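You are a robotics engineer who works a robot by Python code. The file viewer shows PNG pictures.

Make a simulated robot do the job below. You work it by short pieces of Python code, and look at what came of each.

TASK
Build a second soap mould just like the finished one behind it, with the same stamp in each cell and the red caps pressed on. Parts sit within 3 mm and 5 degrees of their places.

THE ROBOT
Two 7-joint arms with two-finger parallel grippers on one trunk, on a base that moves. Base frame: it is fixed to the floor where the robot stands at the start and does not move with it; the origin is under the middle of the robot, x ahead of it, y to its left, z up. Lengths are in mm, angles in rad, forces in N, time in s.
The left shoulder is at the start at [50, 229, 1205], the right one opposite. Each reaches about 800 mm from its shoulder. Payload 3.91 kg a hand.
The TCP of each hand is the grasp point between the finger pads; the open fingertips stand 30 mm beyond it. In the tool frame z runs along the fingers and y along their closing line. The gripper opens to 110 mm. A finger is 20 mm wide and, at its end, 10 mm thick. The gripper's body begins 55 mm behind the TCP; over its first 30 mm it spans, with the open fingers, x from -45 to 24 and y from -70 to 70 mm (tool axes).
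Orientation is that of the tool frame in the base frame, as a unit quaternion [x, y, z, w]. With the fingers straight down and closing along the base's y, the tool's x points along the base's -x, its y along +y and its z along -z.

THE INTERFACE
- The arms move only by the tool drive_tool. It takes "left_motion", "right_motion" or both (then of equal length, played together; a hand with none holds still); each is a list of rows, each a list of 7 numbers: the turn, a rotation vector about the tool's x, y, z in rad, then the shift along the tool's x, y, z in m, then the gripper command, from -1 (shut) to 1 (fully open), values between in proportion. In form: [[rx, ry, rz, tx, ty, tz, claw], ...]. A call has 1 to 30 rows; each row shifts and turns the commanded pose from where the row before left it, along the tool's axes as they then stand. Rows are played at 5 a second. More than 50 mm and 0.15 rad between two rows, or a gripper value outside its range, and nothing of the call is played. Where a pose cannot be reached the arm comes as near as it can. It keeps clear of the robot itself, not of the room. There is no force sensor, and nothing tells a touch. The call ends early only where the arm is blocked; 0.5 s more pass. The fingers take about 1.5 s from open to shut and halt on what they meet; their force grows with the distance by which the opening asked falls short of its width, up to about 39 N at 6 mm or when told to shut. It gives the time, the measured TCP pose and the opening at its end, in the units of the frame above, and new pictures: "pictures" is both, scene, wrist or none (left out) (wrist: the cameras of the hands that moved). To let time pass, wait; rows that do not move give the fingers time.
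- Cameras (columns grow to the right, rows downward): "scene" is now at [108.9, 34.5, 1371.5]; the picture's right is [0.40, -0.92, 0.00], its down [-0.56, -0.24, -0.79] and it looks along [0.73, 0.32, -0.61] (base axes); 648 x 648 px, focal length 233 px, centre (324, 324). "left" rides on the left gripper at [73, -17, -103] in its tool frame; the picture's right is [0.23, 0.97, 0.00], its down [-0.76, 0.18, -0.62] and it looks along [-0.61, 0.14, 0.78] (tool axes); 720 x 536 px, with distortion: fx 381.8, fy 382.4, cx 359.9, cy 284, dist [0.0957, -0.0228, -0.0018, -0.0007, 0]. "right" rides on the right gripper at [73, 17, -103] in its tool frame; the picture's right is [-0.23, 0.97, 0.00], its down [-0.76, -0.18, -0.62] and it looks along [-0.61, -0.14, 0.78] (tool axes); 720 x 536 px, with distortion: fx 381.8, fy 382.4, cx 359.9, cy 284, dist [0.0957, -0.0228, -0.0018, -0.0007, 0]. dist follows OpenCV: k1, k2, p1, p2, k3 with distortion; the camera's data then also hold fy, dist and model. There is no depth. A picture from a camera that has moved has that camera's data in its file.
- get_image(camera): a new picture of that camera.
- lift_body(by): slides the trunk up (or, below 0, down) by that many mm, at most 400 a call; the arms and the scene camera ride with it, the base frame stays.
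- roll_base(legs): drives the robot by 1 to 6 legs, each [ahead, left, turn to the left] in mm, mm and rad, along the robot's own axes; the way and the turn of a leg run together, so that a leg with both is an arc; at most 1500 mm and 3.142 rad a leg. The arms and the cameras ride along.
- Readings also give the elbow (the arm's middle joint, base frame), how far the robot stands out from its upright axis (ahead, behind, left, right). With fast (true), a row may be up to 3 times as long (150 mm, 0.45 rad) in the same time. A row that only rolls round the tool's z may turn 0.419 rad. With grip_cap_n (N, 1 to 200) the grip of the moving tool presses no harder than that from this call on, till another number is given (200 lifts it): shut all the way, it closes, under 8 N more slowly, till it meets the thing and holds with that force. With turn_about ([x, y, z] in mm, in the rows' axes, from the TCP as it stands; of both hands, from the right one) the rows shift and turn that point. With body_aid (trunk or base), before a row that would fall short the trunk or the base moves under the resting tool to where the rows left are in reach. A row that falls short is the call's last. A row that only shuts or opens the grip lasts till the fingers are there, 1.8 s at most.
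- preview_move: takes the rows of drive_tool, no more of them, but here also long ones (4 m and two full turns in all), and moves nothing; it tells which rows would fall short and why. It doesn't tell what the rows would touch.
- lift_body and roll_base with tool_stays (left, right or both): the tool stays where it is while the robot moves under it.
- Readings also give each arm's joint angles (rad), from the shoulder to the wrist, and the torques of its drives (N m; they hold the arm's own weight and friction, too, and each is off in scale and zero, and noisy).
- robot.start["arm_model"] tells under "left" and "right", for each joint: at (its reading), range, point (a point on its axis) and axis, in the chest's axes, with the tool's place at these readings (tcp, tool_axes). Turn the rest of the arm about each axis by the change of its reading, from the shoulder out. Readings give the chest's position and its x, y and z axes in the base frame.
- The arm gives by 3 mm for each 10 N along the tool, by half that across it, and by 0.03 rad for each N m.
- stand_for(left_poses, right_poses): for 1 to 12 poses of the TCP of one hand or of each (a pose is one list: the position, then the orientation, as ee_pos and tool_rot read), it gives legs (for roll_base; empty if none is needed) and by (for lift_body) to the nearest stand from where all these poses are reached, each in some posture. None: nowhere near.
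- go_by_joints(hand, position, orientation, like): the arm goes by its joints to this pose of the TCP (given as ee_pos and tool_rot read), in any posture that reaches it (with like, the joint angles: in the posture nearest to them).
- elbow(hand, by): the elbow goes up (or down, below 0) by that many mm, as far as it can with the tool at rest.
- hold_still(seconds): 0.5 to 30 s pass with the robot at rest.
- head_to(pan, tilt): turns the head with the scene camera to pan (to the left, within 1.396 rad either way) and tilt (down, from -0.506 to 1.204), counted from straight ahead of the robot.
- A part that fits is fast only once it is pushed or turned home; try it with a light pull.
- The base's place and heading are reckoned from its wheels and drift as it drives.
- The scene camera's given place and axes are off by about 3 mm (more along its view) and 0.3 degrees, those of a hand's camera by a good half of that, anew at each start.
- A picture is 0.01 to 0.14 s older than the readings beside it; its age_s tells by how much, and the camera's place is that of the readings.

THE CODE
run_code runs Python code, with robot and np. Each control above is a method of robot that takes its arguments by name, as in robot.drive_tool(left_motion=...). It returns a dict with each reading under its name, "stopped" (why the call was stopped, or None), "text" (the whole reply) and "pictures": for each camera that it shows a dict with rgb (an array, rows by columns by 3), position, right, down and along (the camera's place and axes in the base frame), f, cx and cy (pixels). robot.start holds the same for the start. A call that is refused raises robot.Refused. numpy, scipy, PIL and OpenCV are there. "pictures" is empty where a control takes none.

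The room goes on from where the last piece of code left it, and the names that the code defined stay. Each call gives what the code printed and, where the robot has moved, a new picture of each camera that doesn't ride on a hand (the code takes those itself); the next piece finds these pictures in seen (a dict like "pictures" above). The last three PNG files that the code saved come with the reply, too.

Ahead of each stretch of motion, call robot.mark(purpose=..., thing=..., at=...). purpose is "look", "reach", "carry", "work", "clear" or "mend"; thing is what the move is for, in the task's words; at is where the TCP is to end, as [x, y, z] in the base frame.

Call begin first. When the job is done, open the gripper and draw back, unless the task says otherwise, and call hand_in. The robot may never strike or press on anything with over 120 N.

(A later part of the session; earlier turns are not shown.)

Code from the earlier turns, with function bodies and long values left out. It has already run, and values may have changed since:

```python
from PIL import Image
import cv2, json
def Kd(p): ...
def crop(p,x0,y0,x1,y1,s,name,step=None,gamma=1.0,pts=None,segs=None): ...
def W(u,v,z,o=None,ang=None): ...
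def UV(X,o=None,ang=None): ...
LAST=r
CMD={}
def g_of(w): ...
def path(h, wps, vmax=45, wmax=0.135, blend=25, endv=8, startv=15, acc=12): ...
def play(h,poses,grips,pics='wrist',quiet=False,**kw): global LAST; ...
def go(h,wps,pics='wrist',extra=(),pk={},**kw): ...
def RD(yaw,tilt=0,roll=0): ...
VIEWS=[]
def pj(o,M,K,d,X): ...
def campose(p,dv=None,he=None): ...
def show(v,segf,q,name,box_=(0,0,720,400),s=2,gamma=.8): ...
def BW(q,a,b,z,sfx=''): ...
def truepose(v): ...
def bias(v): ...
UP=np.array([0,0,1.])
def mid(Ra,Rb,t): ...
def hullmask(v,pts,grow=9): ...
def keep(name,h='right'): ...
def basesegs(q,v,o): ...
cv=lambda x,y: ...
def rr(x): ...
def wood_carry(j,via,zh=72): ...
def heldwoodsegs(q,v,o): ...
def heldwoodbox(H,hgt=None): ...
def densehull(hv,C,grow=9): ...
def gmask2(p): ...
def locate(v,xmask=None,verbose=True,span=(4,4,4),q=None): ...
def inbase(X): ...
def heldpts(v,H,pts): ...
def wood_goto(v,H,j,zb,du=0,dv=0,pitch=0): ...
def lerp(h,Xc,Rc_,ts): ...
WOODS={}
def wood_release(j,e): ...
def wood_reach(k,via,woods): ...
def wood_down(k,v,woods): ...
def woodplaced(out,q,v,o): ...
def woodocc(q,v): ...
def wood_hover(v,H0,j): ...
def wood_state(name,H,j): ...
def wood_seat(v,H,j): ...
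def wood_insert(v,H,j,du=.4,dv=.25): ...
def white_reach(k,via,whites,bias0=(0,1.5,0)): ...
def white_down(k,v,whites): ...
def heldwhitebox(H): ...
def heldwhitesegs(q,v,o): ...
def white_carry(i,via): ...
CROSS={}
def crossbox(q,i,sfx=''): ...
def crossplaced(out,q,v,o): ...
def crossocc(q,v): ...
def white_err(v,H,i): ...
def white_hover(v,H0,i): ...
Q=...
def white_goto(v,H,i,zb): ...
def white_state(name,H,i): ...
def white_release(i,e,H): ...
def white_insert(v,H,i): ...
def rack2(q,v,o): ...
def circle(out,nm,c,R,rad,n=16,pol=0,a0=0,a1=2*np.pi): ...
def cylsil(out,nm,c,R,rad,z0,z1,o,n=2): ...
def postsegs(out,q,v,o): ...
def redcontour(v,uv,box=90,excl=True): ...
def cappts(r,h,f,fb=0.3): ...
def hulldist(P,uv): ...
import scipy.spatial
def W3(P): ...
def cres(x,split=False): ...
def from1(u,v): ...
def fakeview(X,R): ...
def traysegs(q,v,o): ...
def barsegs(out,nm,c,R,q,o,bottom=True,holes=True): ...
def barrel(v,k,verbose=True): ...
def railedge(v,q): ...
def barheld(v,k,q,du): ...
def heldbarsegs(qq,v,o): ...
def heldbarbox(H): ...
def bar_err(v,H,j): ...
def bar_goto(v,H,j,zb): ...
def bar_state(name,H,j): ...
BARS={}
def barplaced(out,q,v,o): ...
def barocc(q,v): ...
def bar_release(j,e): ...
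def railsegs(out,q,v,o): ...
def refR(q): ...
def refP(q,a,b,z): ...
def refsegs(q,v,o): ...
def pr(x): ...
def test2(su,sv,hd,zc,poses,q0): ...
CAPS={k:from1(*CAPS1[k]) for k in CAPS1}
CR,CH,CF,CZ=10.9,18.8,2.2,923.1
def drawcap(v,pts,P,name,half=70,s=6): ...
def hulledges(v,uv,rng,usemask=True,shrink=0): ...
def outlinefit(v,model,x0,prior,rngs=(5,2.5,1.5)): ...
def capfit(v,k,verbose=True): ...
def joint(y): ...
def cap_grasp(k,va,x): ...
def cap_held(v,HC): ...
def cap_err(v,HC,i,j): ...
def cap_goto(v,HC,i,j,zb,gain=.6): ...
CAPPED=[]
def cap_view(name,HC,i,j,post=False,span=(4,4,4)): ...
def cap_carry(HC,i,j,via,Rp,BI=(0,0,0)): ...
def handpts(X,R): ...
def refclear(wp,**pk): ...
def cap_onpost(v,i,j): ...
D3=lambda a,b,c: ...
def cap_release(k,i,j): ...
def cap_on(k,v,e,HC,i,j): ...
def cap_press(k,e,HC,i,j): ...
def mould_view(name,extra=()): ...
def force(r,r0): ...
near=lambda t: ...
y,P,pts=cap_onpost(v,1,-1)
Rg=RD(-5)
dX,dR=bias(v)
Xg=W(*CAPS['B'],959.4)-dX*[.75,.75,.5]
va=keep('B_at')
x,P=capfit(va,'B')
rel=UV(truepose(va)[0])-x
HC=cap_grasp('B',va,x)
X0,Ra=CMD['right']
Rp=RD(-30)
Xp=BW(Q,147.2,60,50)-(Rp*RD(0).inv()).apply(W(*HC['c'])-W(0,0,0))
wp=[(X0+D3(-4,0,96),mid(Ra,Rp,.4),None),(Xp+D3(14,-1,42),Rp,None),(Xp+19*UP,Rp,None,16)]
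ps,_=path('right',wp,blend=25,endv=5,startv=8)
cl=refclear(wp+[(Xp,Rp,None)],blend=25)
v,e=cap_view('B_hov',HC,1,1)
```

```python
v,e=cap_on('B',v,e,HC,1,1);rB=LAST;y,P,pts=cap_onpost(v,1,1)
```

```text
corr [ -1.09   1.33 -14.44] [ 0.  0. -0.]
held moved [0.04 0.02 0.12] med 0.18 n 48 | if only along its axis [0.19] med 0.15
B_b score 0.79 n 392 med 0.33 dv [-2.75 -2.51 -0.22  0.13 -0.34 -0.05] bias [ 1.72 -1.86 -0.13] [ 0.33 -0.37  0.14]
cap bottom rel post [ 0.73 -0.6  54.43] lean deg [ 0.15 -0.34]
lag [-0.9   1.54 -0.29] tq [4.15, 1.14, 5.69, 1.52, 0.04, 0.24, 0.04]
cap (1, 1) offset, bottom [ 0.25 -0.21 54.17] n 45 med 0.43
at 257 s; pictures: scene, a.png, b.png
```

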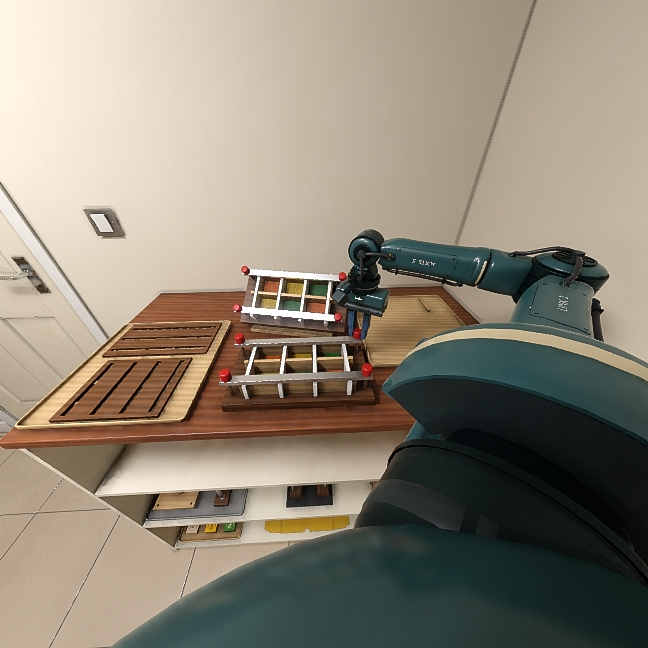

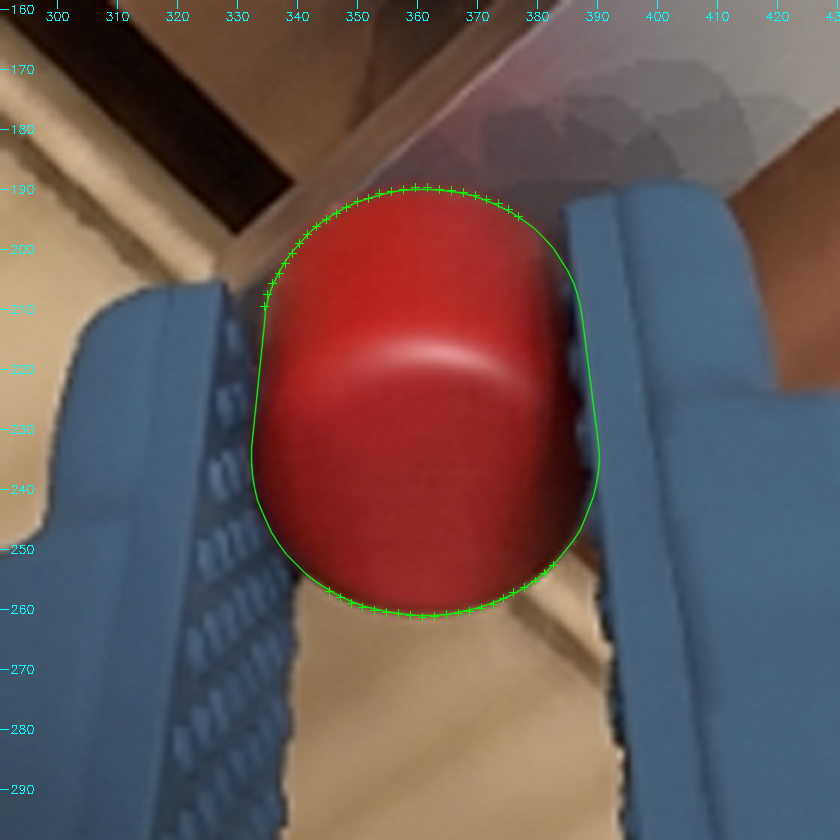

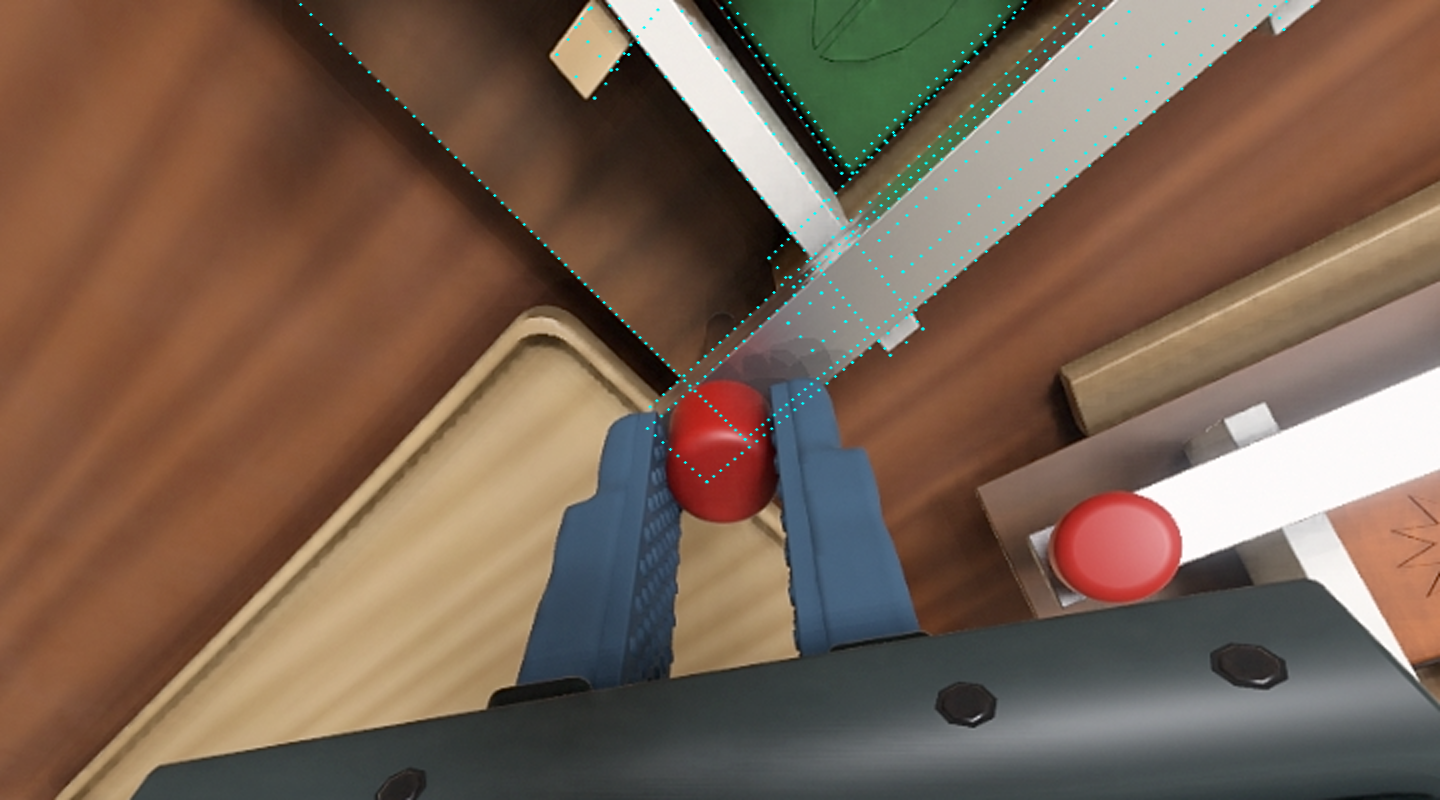

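```python
X0,Ra=CMD['right']
play('right',[(X0+D3(-.3,.3,-z),Ra) for z in(2.5,5.5,9.5,14,14)],[-1]*5,'none')
v,e=cap_view('B_c',HC,1,1);y,P,pts=cap_onpost(v,1,1);print(force(LAST,rB).round(1),'TCP',inbase(truepose(v)[0]))
```

```text
t=257.7 rows=5 uvz [ 142.37   60.55 1028.2 ] err uvz [0.04 1.44 9.11] rot err deg [ 0.14 -0.49  0.17] w 20.9 q [ 1.32  1.67 -1.3   1.96 -1.54  1.58 -1.52] elbow [ 402.  -93. 1212.] chest z 1203.4
held moved [0.09 0.03 0.12] med 0.15 n 49 | if only along its axis [0.22] med 0.14
B_c score 0.78 n 389 med 0.30 dv [-3.34 -1.87 -0.64  0.2  -0.33 -0.07] bias [ 1.96 -1.74  9.53] [ 0.46 -0.79  0.12]
cap bottom rel post [ 0.63  0.1  50.1 ] lean deg [ 0.21 -0.78]
lag [0.04 1.44 9.11] tq [-0.76, -1.18, -0.07, 1.23, 0.18, -0.19, 0.05]
cap (1, 1) offset, bottom [ 0.35 -0.21 50.89] n 50 med 0.17
[  4.4   0.2 -20.7] TCP [147.51  59.14  86.23]
at 258 s; pictures: scene, a.png, b.png
```

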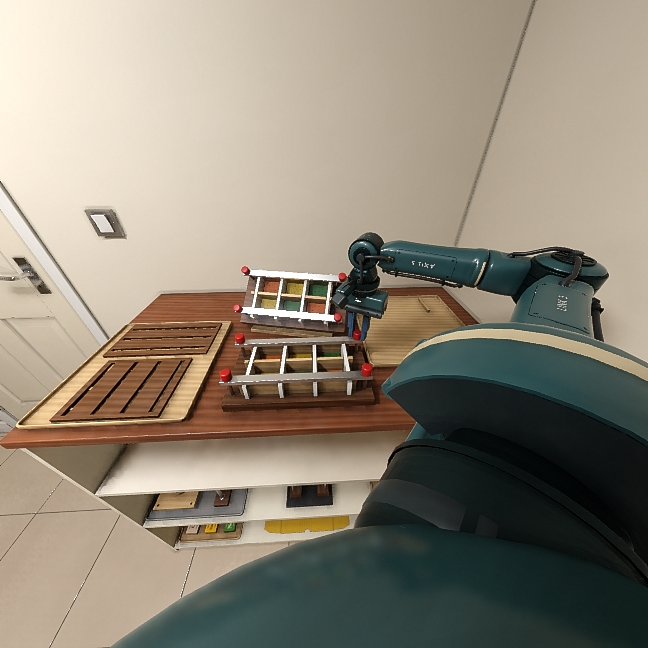

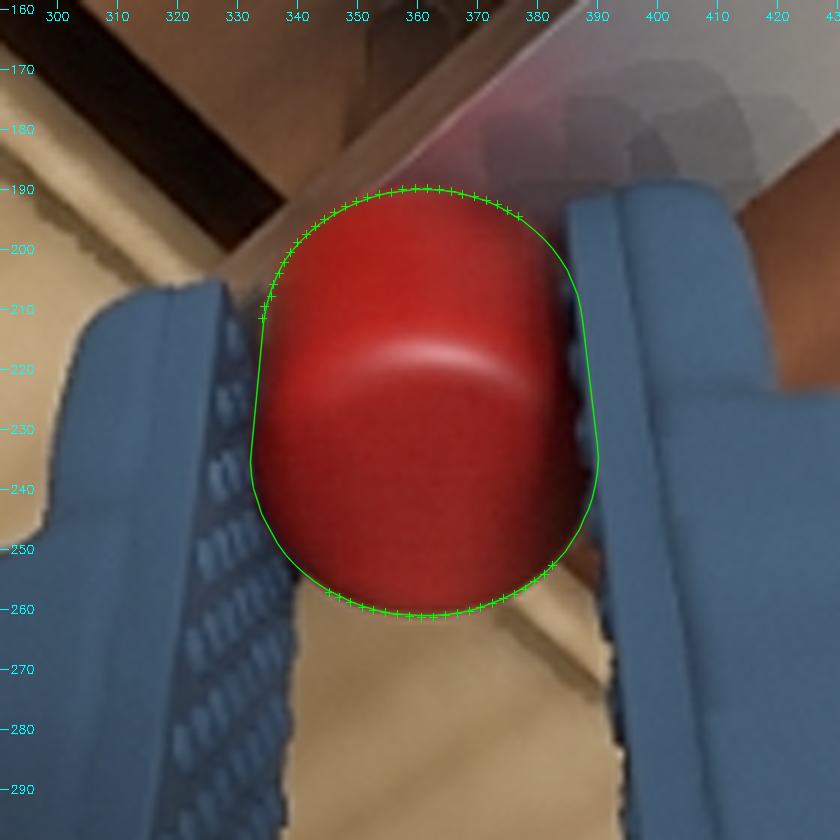

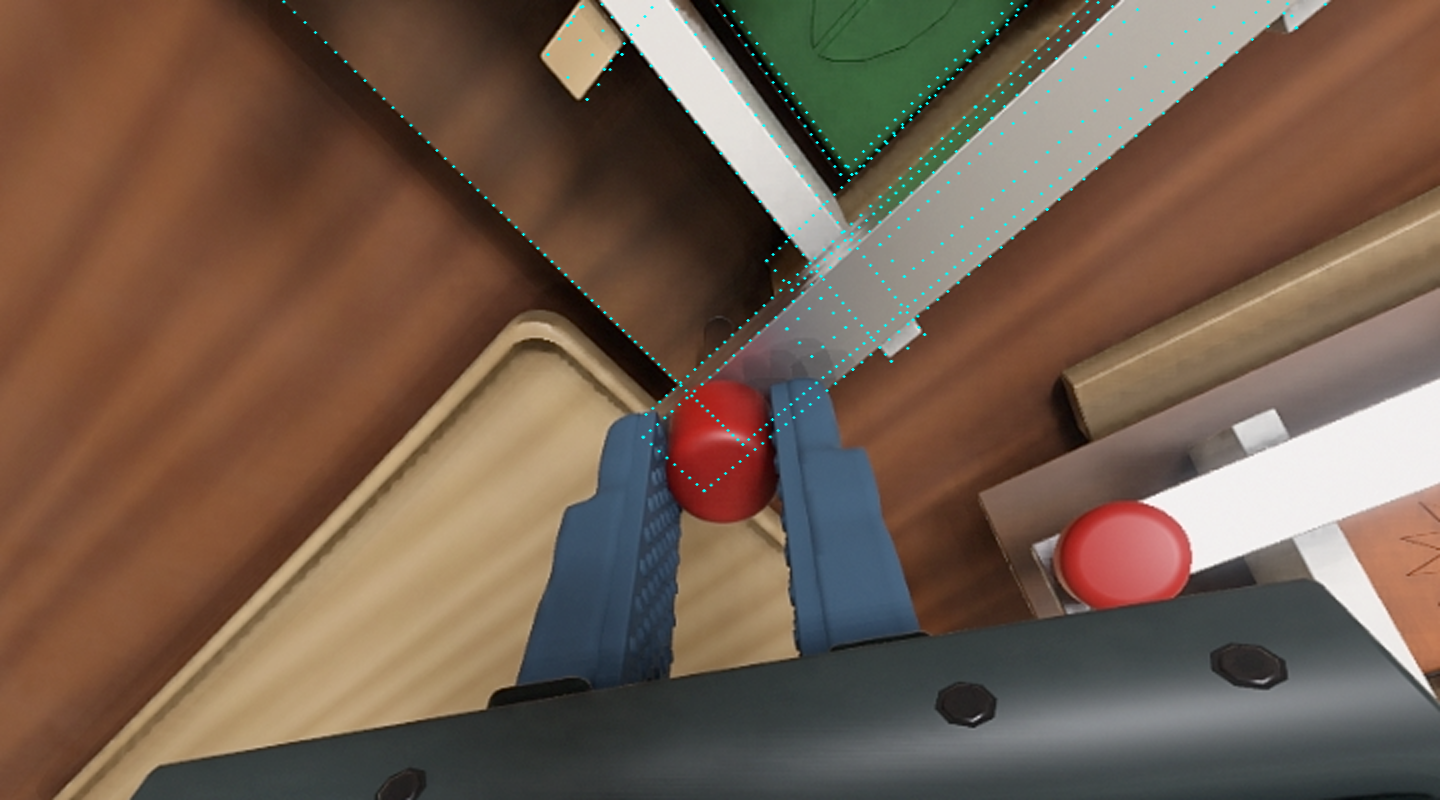

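```python
X0,Ra=CMD['right']
play('right',[(X0-z*UP,Ra) for z in(3.5,7,7)],[-1]*3,'none')
v,e=cap_view('B_d',HC,1,1);y,P,pts=cap_onpost(v,1,1);print(force(LAST,rB).round(1),'TCP',inbase(truepose(v)[0]))
```

```text
t=258.5 rows=3 uvz [ 142.14   60.38 1026.  ] err uvz [-0.19  1.28 13.91] rot err deg [ 0.35 -0.65  0.03] w 21.2 q [ 1.32  1.67 -1.3   1.96 -1.55  1.57 -1.52] elbow [ 402.  -93. 1212.] chest z 1203.9
held moved [0.48 1.62 0.  ] med 0.12 n 34 | if only along its axis [3.72] med 0.13
B_d score 0.78 n 396 med 0.29 dv [-3.05 -2.35 -1.57  0.32 -0.34  0.02] bias [ 2.05 -1.98 13.23] [ 0.64 -1.    0.1 ]
cap bottom rel post [ 0.63  0.01 46.8 ] lean deg [ 0.35 -1.02]
lag [-0.19  1.28 13.91] tq [-3.08, -2.84, -2.67, 0.92, 0.25, -0.37, 0.0]
cap (1, 1) offset, bottom [ 0.4  -0.28 50.93] n 51 med 0.22
[  8.2   0.3 -31.4] TCP [147.6   58.9   82.92]
at 259 s; pictures: scene, a.png, b.png
```

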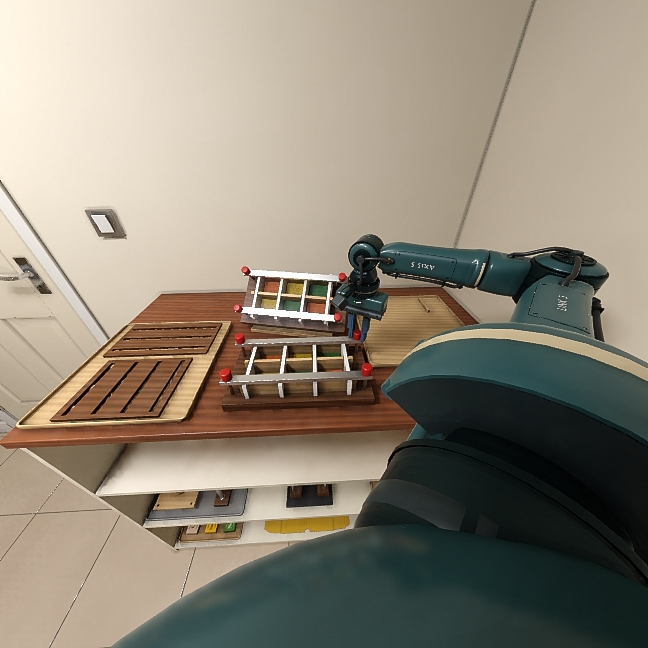

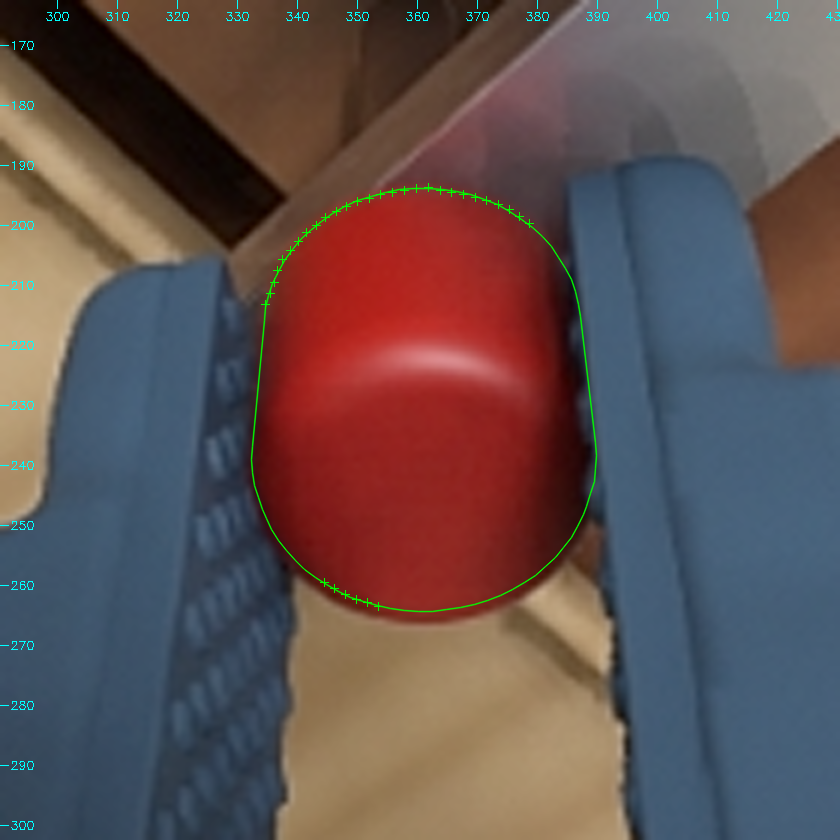

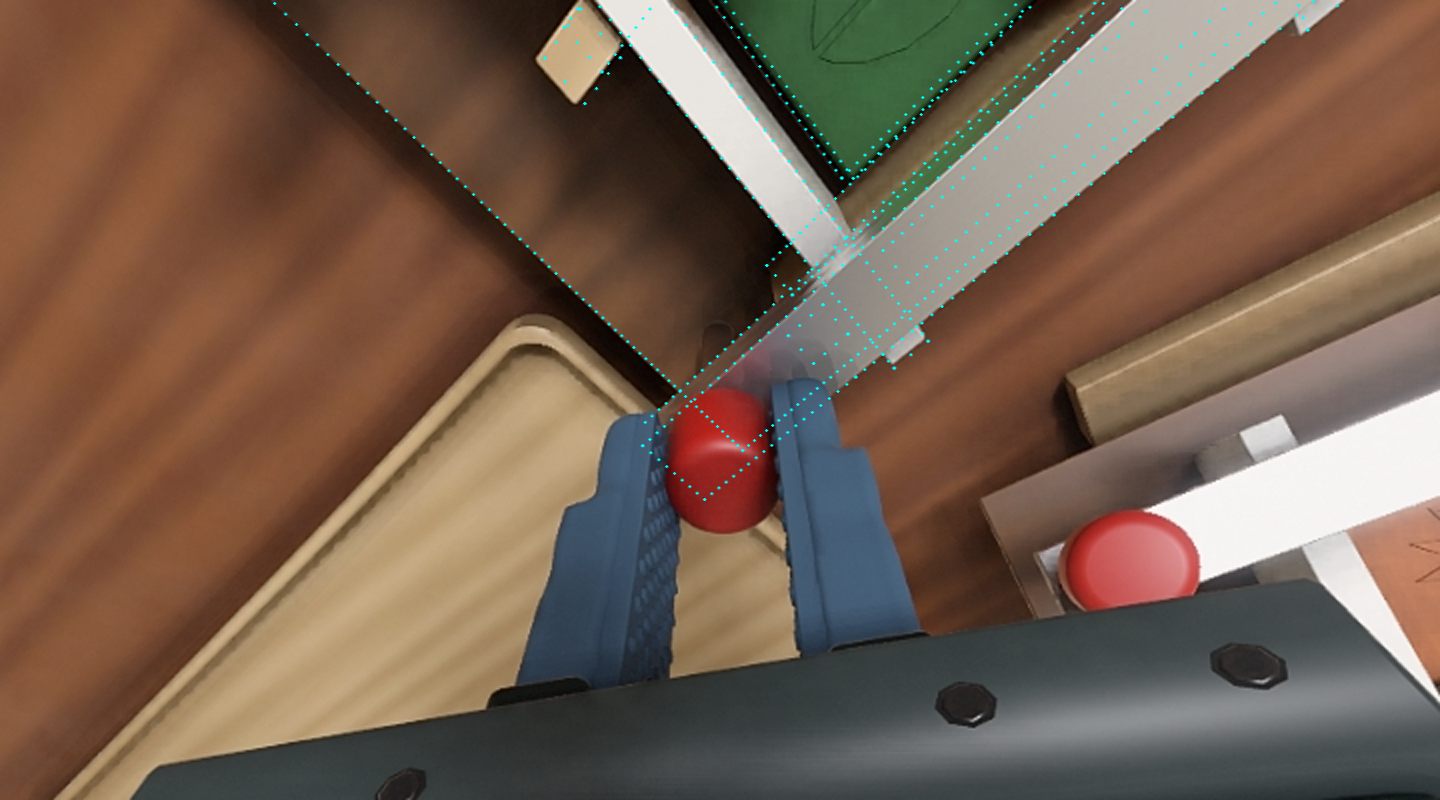

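```python
X0,Ra=CMD['right']
play('right',[(X0+z*UP,Ra) for z in(7,13)],[-1]*2,'none')
v=keep('B_unl')
X0,Ra=CMD['right']
play('right',[(X0+z*UP,Ra) for z in(1,2.8,4.5)],[-1]*3,'none',grip_cap_n=2)
v=mould_view('B_pull',[(1,1)]);y,P,pts=cap_onpost(v,1,1);drawcap(v,pts,P,'a.png');print('TCP',inbase(truepose(v)[0]),LAST['right_joint torques'],force(LAST,rB).round(1))
VV={x['name']:x for x in VIEWS}
im=np.hstack([cv2.resize((255*(VV[n]['rgb'][120:280,300:420]/255.)**.7).astype(np.uint8),None,fx=4,fy=4,interpolation=cv2.INTER_CUBIC) for n in('B_c','B_unl','B_pull')]);Image.fromarray(im).save('b.png')
```

```text
t=259.4 rows=2 uvz [ 142.07   58.67 1028.1 ] err uvz [-0.27 -0.43  3.01] rot err deg [ 0.18 -0.27  0.28] w 20.9 q [ 1.32  1.67 -1.29  1.97 -1.54  1.58 -1.51] elbow [ 401.  -96. 1211.] chest z 1203.9
t=260.4 rows=3 uvz [ 141.94   60.41 1029.3 ] err uvz [-0.39  1.31 -0.29] rot err deg [ 0.04  0.23 -0.19] w 21.9 q [ 1.32  1.67 -1.29  1.96 -1.53  1.59 -1.51] elbow [ 404.  -94. 1210.] chest z 1203.6
B_pull score 0.78 n 384 med 0.29 dv [-2.96 -2.83 -1.19  0.23 -0.32  0.17] bias [ 2.12 -1.76 -2.75] [ 0.29 -0.04 -0.07]
cap (1, 1) offset, bottom [ 0.51 -0.56 51.32] n 54 med 0.30
TCP [147.67  59.12  84.44] [6.21, 1.17, 8.06, 0.16, -0.29, 0.08, 0.11] [ 4.5 -2.5  4.8]
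at 260 s; pictures: scene, a.png, b.png
```

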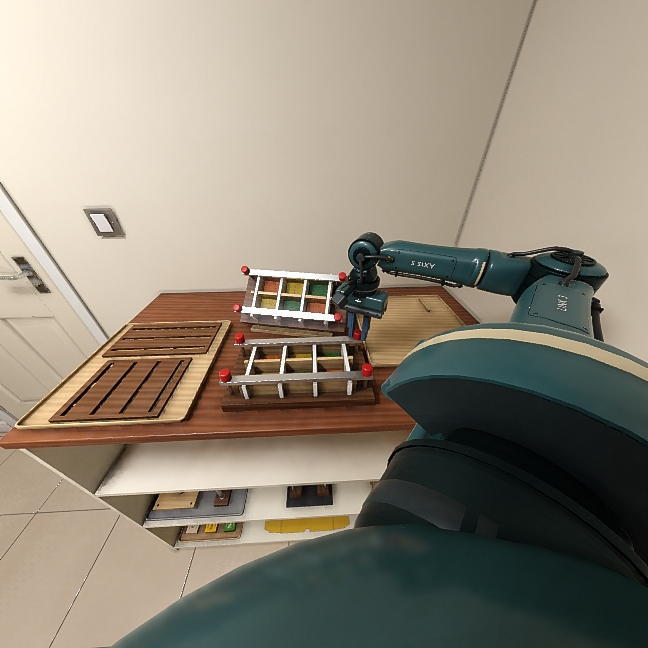

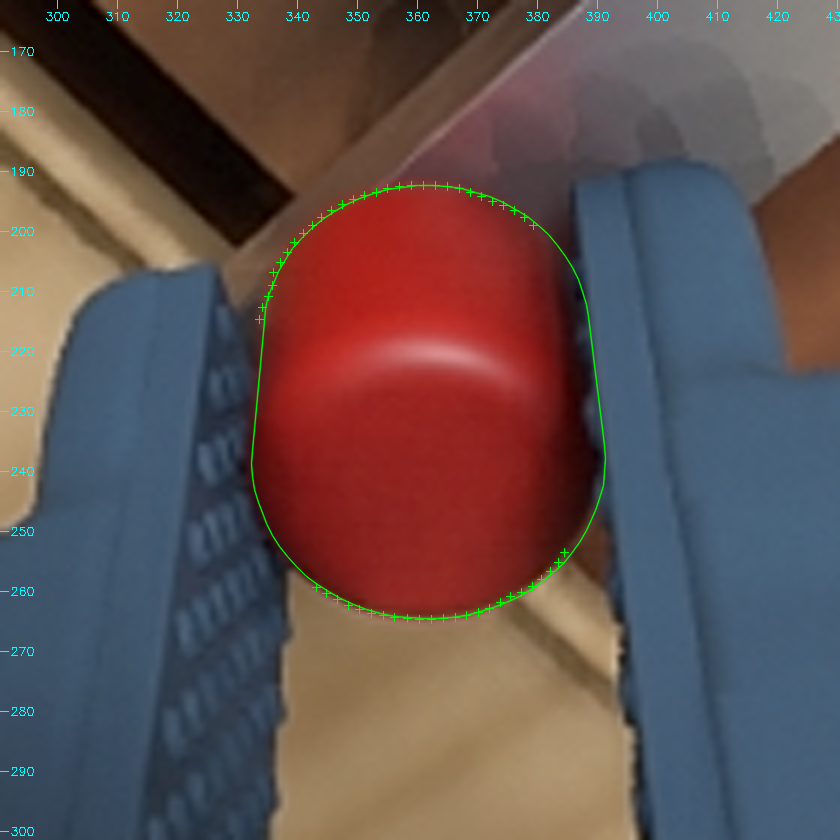

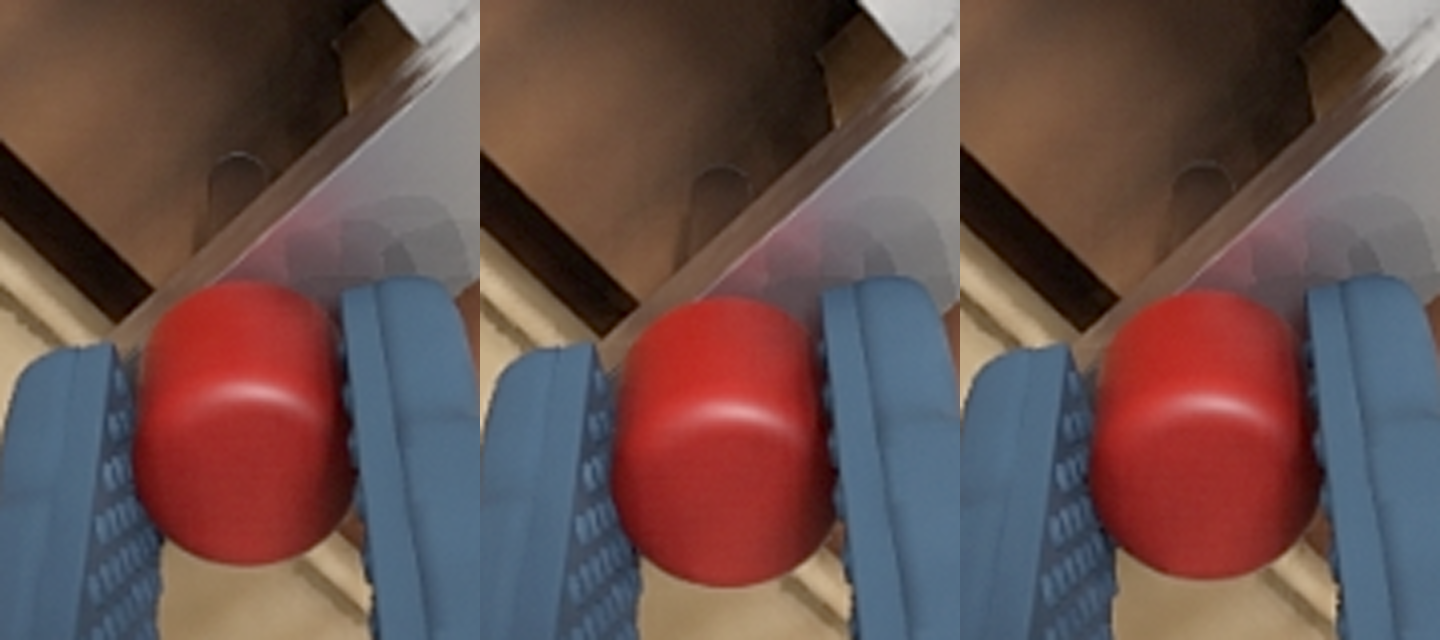

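```python
def relocate(p,caps):
    p['woods_in']=list(WOODS);p['cross_in']=list(CROSS);p['bars_in']=list(BARS);p['posts']=[];m=np.zeros((536,720),np.uint8)
    for a,b in caps:
        c=BW(Q,a*147.2,b*60,50);d=c-p['position']
        if np.linalg.norm(d)<400 and d@p['along']>.55*np.linalg.norm(d): m|=hullmask(p,W3(cappts(CR+1,CH+5,CF)+UV(c)),7)
    locate(p,m,verbose=False)
def arcfit(p,i,j):
    c=UV(BW(Q,i*147.2,j*60,0));mod=lambda y:W3(cappts(CR,CH,CF)+c+y);o,M=campose(p)
    y,P,m=outlinefit(p,mod,[0,0,51],lambda y:y[:2]/.25,rngs=(4,2,1.5));y2,P,m2=outlinefit(p,mod,y,lambda y:[],rngs=(1.5,))
    top=P[P[:,1]<P[:,1].min()+8];s=scipy.optimize.least_squares(lambda z:hulldist(top,pj(o,M,*Kd(p),mod(np.r_[y2[0]*0,0,z]))),[51.])
    print(p['name'],'on axis',y.round(2),'free',y2.round(2),'%.2f'%m2,'lower arc only z',s.x.round(2),'dv',p['dv'].round(2))
relocate(VV['A_rel'],[(1,-1)]);relocate(VV['C_rel'],[(-1,-1)]);relocate(VV['D_rel'],[(-1,-1),(-1,1)]);relocate(VV['B_unl'],[(1,1)])
for n in('A_c','A_loose','A_c2','A_unl','A_pull2','A_rel'): arcfit(VV[n],1,-1)
for n in('C_c','C_d','C_pull','C_rel'): arcfit(VV[n],-1,-1)
for n in('B_c','B_d','B_unl','B_pull'): arcfit(VV[n],1,1)
im=np.hstack([cv2.resize((255*(VV[n]['rgb'][140:275,310:410]/255.)**.7).astype(np.uint8),None,fx=7,fy=7,interpolation=cv2.INTER_CUBIC) for n in('A_loose','A_rel')]);Image.fromarray(im).save('b.png')
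```

```text
A_c on axis [ 0.02  0.13 50.48] free [ 0.29  0.2  49.9 ] 0.13 lower arc only z [50.68] dv [-0.65 -1.47 -1.07  0.09  0.13 -0.01]
A_loose on axis [ 0.02  0.12 50.79] free [ 0.12  0.16 50.57] 0.20 lower arc only z [50.93] dv [-0.75 -0.83 -1.3   0.11  0.16  0.02]
A_c2 on axis [-0.04 -0.04 51.37] free [-0.14 -0.09 51.57] 0.13 lower arc only z [51.23] dv [-1.18 -1.81 -2.17  0.19  0.15 -0.05]
A_unl on axis [-0.07 -0.03 51.5 ] free [-0.23 -0.08 51.8 ] 0.12 lower arc only z [51.28] dv [-1.15 -1.52 -1.76  0.16  0.15 -0.08]
A_pull2 on axis [-0.08  0.23 51.9 ] free [-0.46  0.3  52.56] 0.17 lower arc only z [51.82] dv [-0.45 -1.35 -2.16  0.16  0.14 -0.08]
A_rel on axis [ 0.09  0.32 51.05] free [ 0.37  0.42 50.55] 0.18 lower arc only z [51.68] dv [-1.13 -1.37 -1.47  0.19  0.14 -0.11]
C_c on axis [ 0.03 -0.39 51.47] free [ 0.19 -0.55 51.24] 0.07 lower arc only z [51.53] dv [-1.92 -1.15 -0.17  0.31  0.1   0.05]
C_d on axis [ 0.06 -0.35 51.4 ] free [ 0.28 -0.5  51.05] 0.09 lower arc only z [51.57] dv [-1.84 -1.23 -0.22  0.23  0.08  0.12]
C_pull on axis [ 0.01 -0.02 51.98] free [ 0.04 -0.03 51.94] 0.09 lower arc only z [52.02] dv [-1.65 -0.47 -0.27  0.28  0.09 -0.01]
C_rel on axis [-0.08  0.19 52.17] free [-0.16  0.2  52.31] 0.12 lower arc only z [52.04] dv [-0.6  -0.6   0.29  0.25  0.12  0.02]
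B_c on axis [ 0.35 -0.21 50.89] free [ 0.62 -0.12 50.5 ] 0.08 lower arc only z [51.13] dv [-3.34 -1.87 -0.64  0.2  -0.33 -0.07]
B_d on axis [ 0.4  -0.28 50.93] free [ 0.7  -0.24 50.58] 0.09 lower arc only z [51.13] dv [-3.05 -2.35 -1.57  0.32 -0.34  0.02]
B_unl on axis [ 0.47 -0.53 51.44] free [ 0.58 -0.92 51.84] 0.07 lower arc only z [51.1] dv [-2.17 -2.61 -1.38  0.25 -0.33 -0.08]
B_pull on axis [ 0.51 -0.56 51.32] free [ 0.67 -0.78 51.45] 0.11 lower arc only z [51.12] dv [-2.96 -2.83 -1.19  0.23 -0.32  0.17]
at 260 s; pictures: b.png
```

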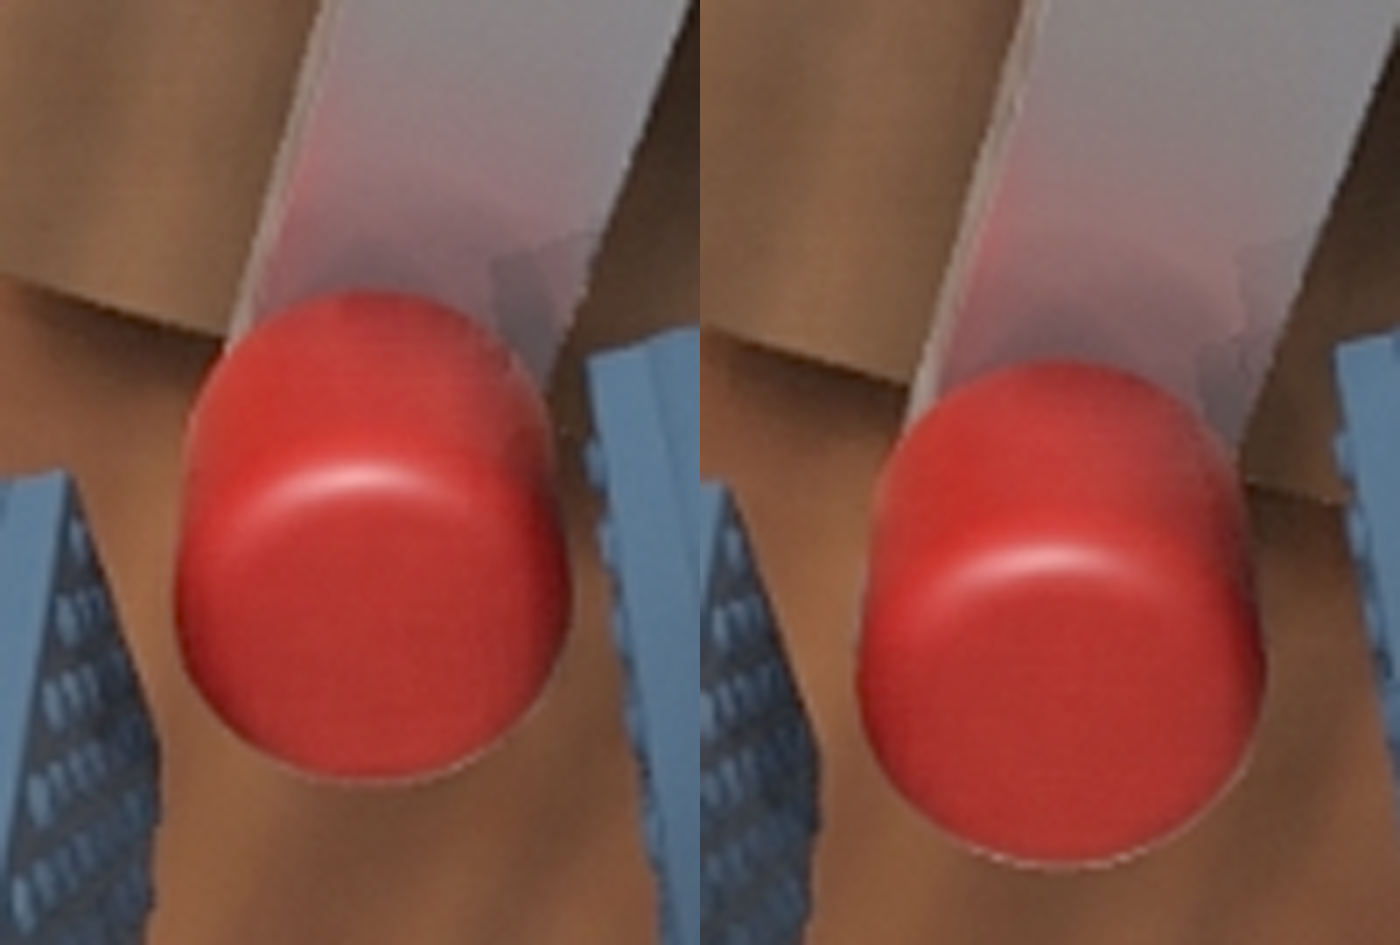

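```python
X0,Ra=CMD['right']
play('right',[(X0+D3(.4,0,z),Ra) for z in(2.5,5,7)],[-1]*3,'none')
v=mould_view('B_pull2',[(1,1)]);y,P,pts=cap_onpost(v,1,1);drawcap(v,pts,P,'a.png');print('TCP',inbase(truepose(v)[0]),LAST['right_joint torques'],force(LAST,rB).round(1))
```

```text
t=261.4 rows=3 uvz [ 143.09   60.63 1034.6 ] err uvz [ 0.36  1.53 -1.99] rot err deg [ 0.13  0.09 -0.19] w 21.6 q [ 1.33  1.67 -1.27  1.96 -1.53  1.61 -1.51] elbow [ 399.  -94. 1212.] chest z 1203.7
B_pull2 score 0.8 n 355 med 0.29 dv [-2.5  -2.31 -0.59  0.26 -0.28 -0.09] bias [ 2.36 -1.02 -2.  ] [ 0.38 -0.24 -0.28]
cap (1, 1) offset, bottom [ 0.58 -0.67 51.35] n 59 med 0.22
TCP [148.31  59.85  92.19] [6.21, 1.28, 7.6, 0.3, 0.01, 0.12, 0.01] [ 3.3 -2.   4.8]
at 261 s; pictures: scene, a.png
```

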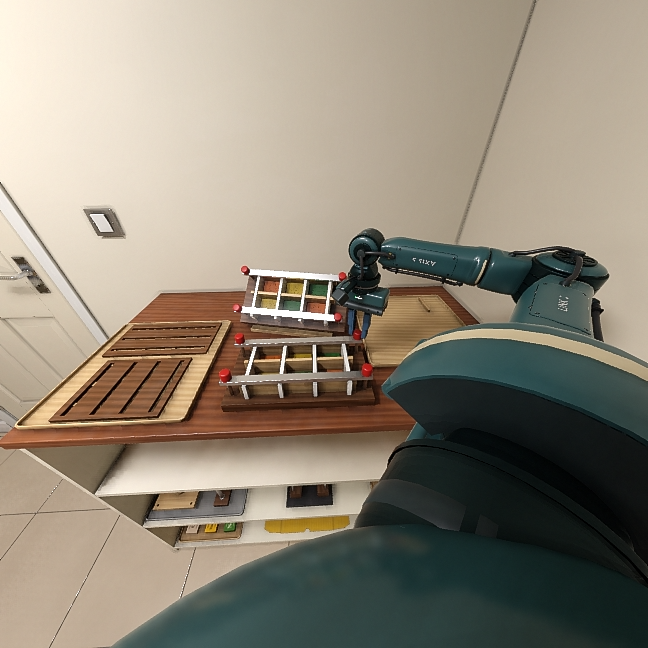

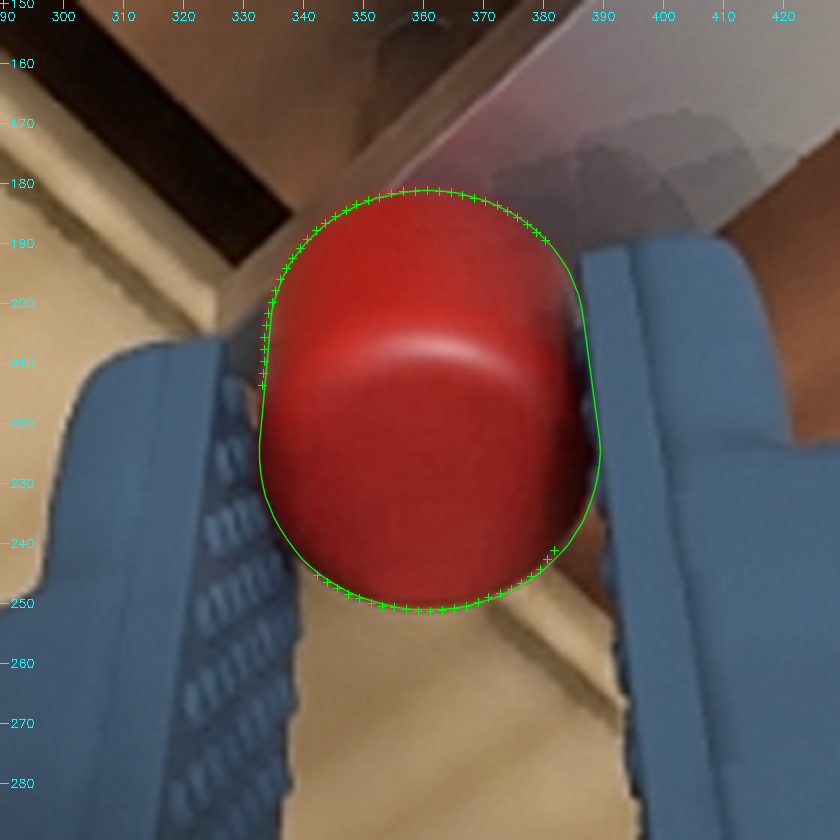

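```python
X0,Ra=CMD['right'];CAPPED.append((1,1))
robot.mark(purpose='clear',thing='red cap',at=(X0+35*UP).tolist())
play('right',[(X0,Ra),(X0+3*UP,Ra)],[g_of(32)]*2,'none',quiet=True,grip_cap_n=200)
vr=mould_view('B_rel');y,P,pts=cap_onpost(vr,1,1);drawcap(vr,pts,P,'c.png');print(LAST['right_width'])
X0,Ra=CMD['right'];Rp=RD(-60);ZC=51.5+18.8+33.2
Xt=BW(Q,-147.2,60,ZC)-D3(.5,-1,1)
wp=[(X0+30*UP,Ra,None),(W(40,45,1073),mid(Ra,Rp,.45),g_of(14)),(Xt+D3(25,-2,26),Rp,-1),(Xt+8*UP,Rp,None,16)]
cl=refclear(wp+[(Xt,Rp,None)],blend=25);print(cl);assert cl.min()>22
ps,_=path('right',wp,blend=25,endv=6,startv=10);print([UV(p[0]).round(0).tolist() for p in ps])
robot.mark(purpose='reach',thing='red cap',at=Xt.tolist())
go('right',wp,pics='none',pk=dict(blend=25,endv=6,startv=10));r0=LAST
v=mould_view('FL_hov');print('TCP rel cap top contact',inbase(truepose(v)[0])-[-147.2,60,ZC]);y,P,pts=cap_onpost(v,-1,1);show(v,basesegs,Q,'b.png')
```

```text
B_rel score 0.81 n 346 med 0.28 dv [-3.37 -1.93 -1.48  0.26 -0.29 -0.01] bias [ 2.25 -0.68 -1.13] [ 0.44 -0.3  -0.27]
cap (1, 1) offset, bottom [ 0.64 -0.71 51.39] n 101 med 0.16
31.8
[36. 41. 52. 62. 67. 72. 77. 79. 80. 79. 79.]
[[143.0, 59.0, 1055.0], [130.0, 57.0, 1070.0], [92.0, 52.0, 1071.0], [49.0, 47.0, 1073.0], [5.0, 47.0, 1073.0], [-39.0, 50.0, 1072.0], [-80.0, 53.0, 1071.0], [-111.0, 55.0, 1071.0], [-129.0, 56.0, 1067.0], [-142.0, 57.0, 1060.0], [-151.0, 57.0, 1053.0]]
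t=265.0 rows=11 uvz [-149.95   60.28 1053.8 ] err uvz [0.96 2.79 0.9 ] rot err deg [ 0.16 -0.2   0.08] w 0.0 q [ 1.49  0.73 -1.3   1.37 -1.68  1.76 -0.67] elbow [ 141.   -2. 1188.] chest z 1203.3
FL_hov score 0.87 n 477 med 0.17 dv [-0.98 -0.69  1.27  0.02  0.1  -0.05] bias [1.54 1.54 2.26] [ 0.19 -0.06 -0.01]
TCP rel cap top contact [1.05 2.53 9.26]
cap (-1, 1) offset, bottom [-0.25  0.82 52.9 ] n 50 med 0.28
at 265 s; pictures: scene, c.png, b.png
```

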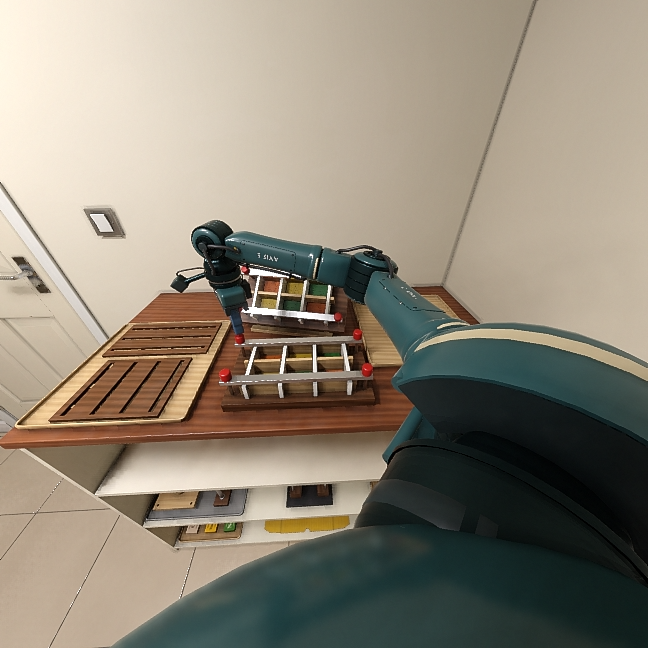

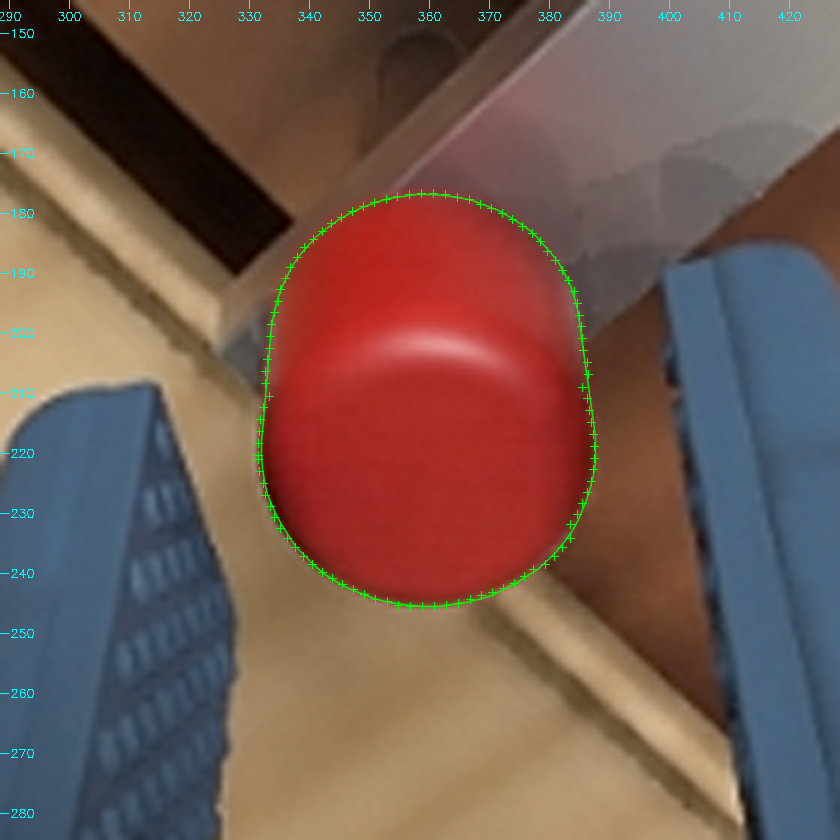

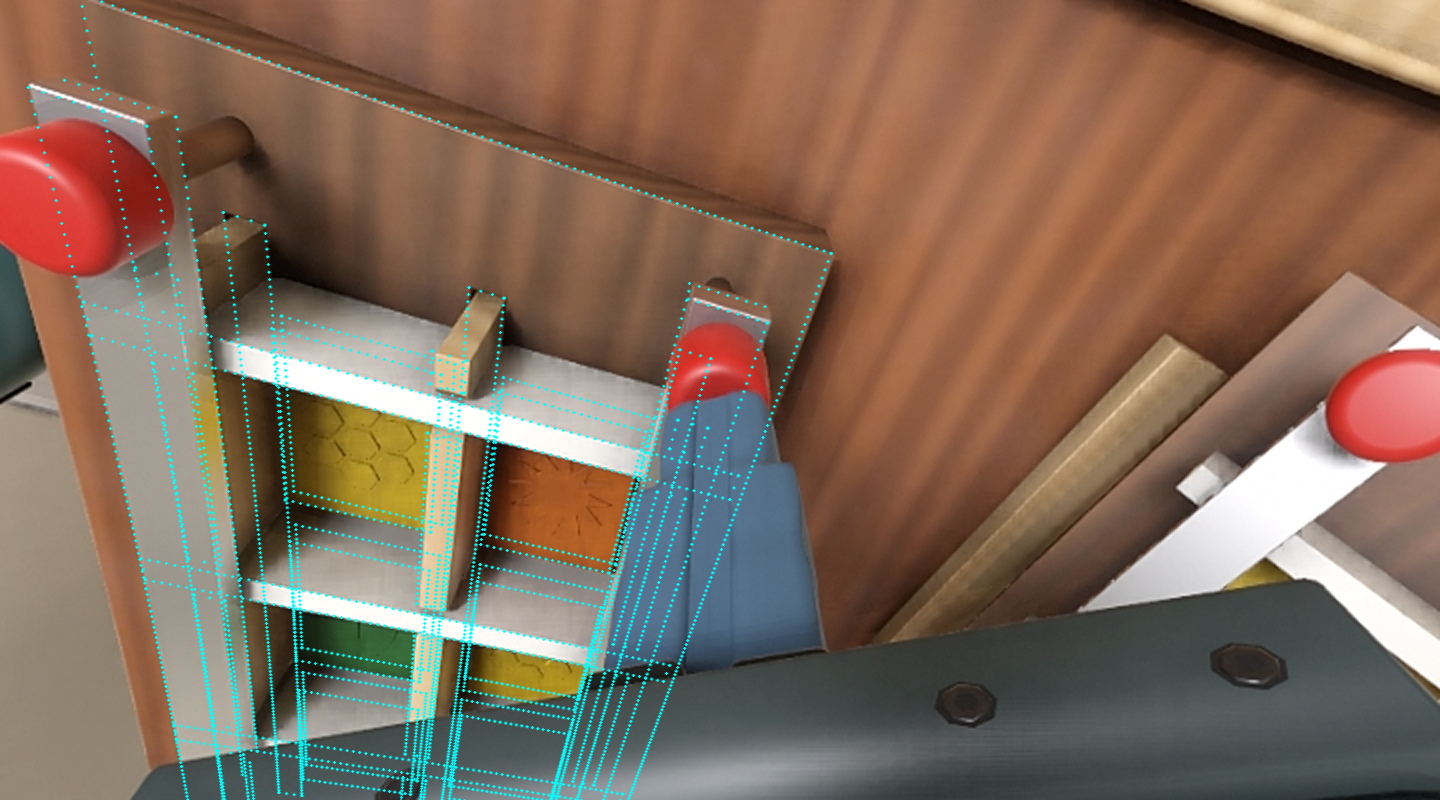

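```python
def tip_press(v,i,j,name):
    e=inbase(truepose(v)[0])-[i*147.2,j*60,ZC];X0,Ra=CMD['right'];Xc=X0-D3(.85*e[0],.85*e[1],e[2]);r0=LAST
    robot.mark(purpose='work',thing='red cap',at=Xc.tolist())
    play('right',[(Xc+z*UP,Ra) for z in(4,-1,-7,-13,-17,-17)],[-1]*6,'none')
    v=mould_view(name);print('TCP rel',inbase(truepose(v)[0])-[i*147.2,j*60,ZC],'force',force(LAST,r0).round(1),LAST['right_joint torques'],r0['right_joint torques']);crop(v,260,110,460,290,5,'a.png',gamma=.8);return v,Xc
v,Xc=tip_press(v,-1,1,'FL_press')
```

```text
t=266.3 rows=6 uvz [-151.1    57.52 1046.  ] err uvz [ 0.71  2.2  19.36] rot err deg [ 0.73 -0.6  -0.28] w 0.0 q [ 1.46  0.73 -1.3   1.38 -1.7   1.74 -0.66] elbow [ 139.   -1. 1180.] chest z 1204.6
FL_press score 0.87 n 436 med 0.13 dv [-0.93 -0.    0.78  0.18  0.05 -0.02] bias [ 1.37  1.14 20.65] [ 0.93 -0.61 -0.23]
TCP rel [-0.02 -0.01  1.38] force [  8.    5.9 -32.2] [-1.05, -5.4, -3.25, 1.03, 0.63, -0.76, -0.11] [13.36, -1.89, 5.71, 2.24, 0.07, 0.27, 0.03]
at 266 s; pictures: scene, a.png
```

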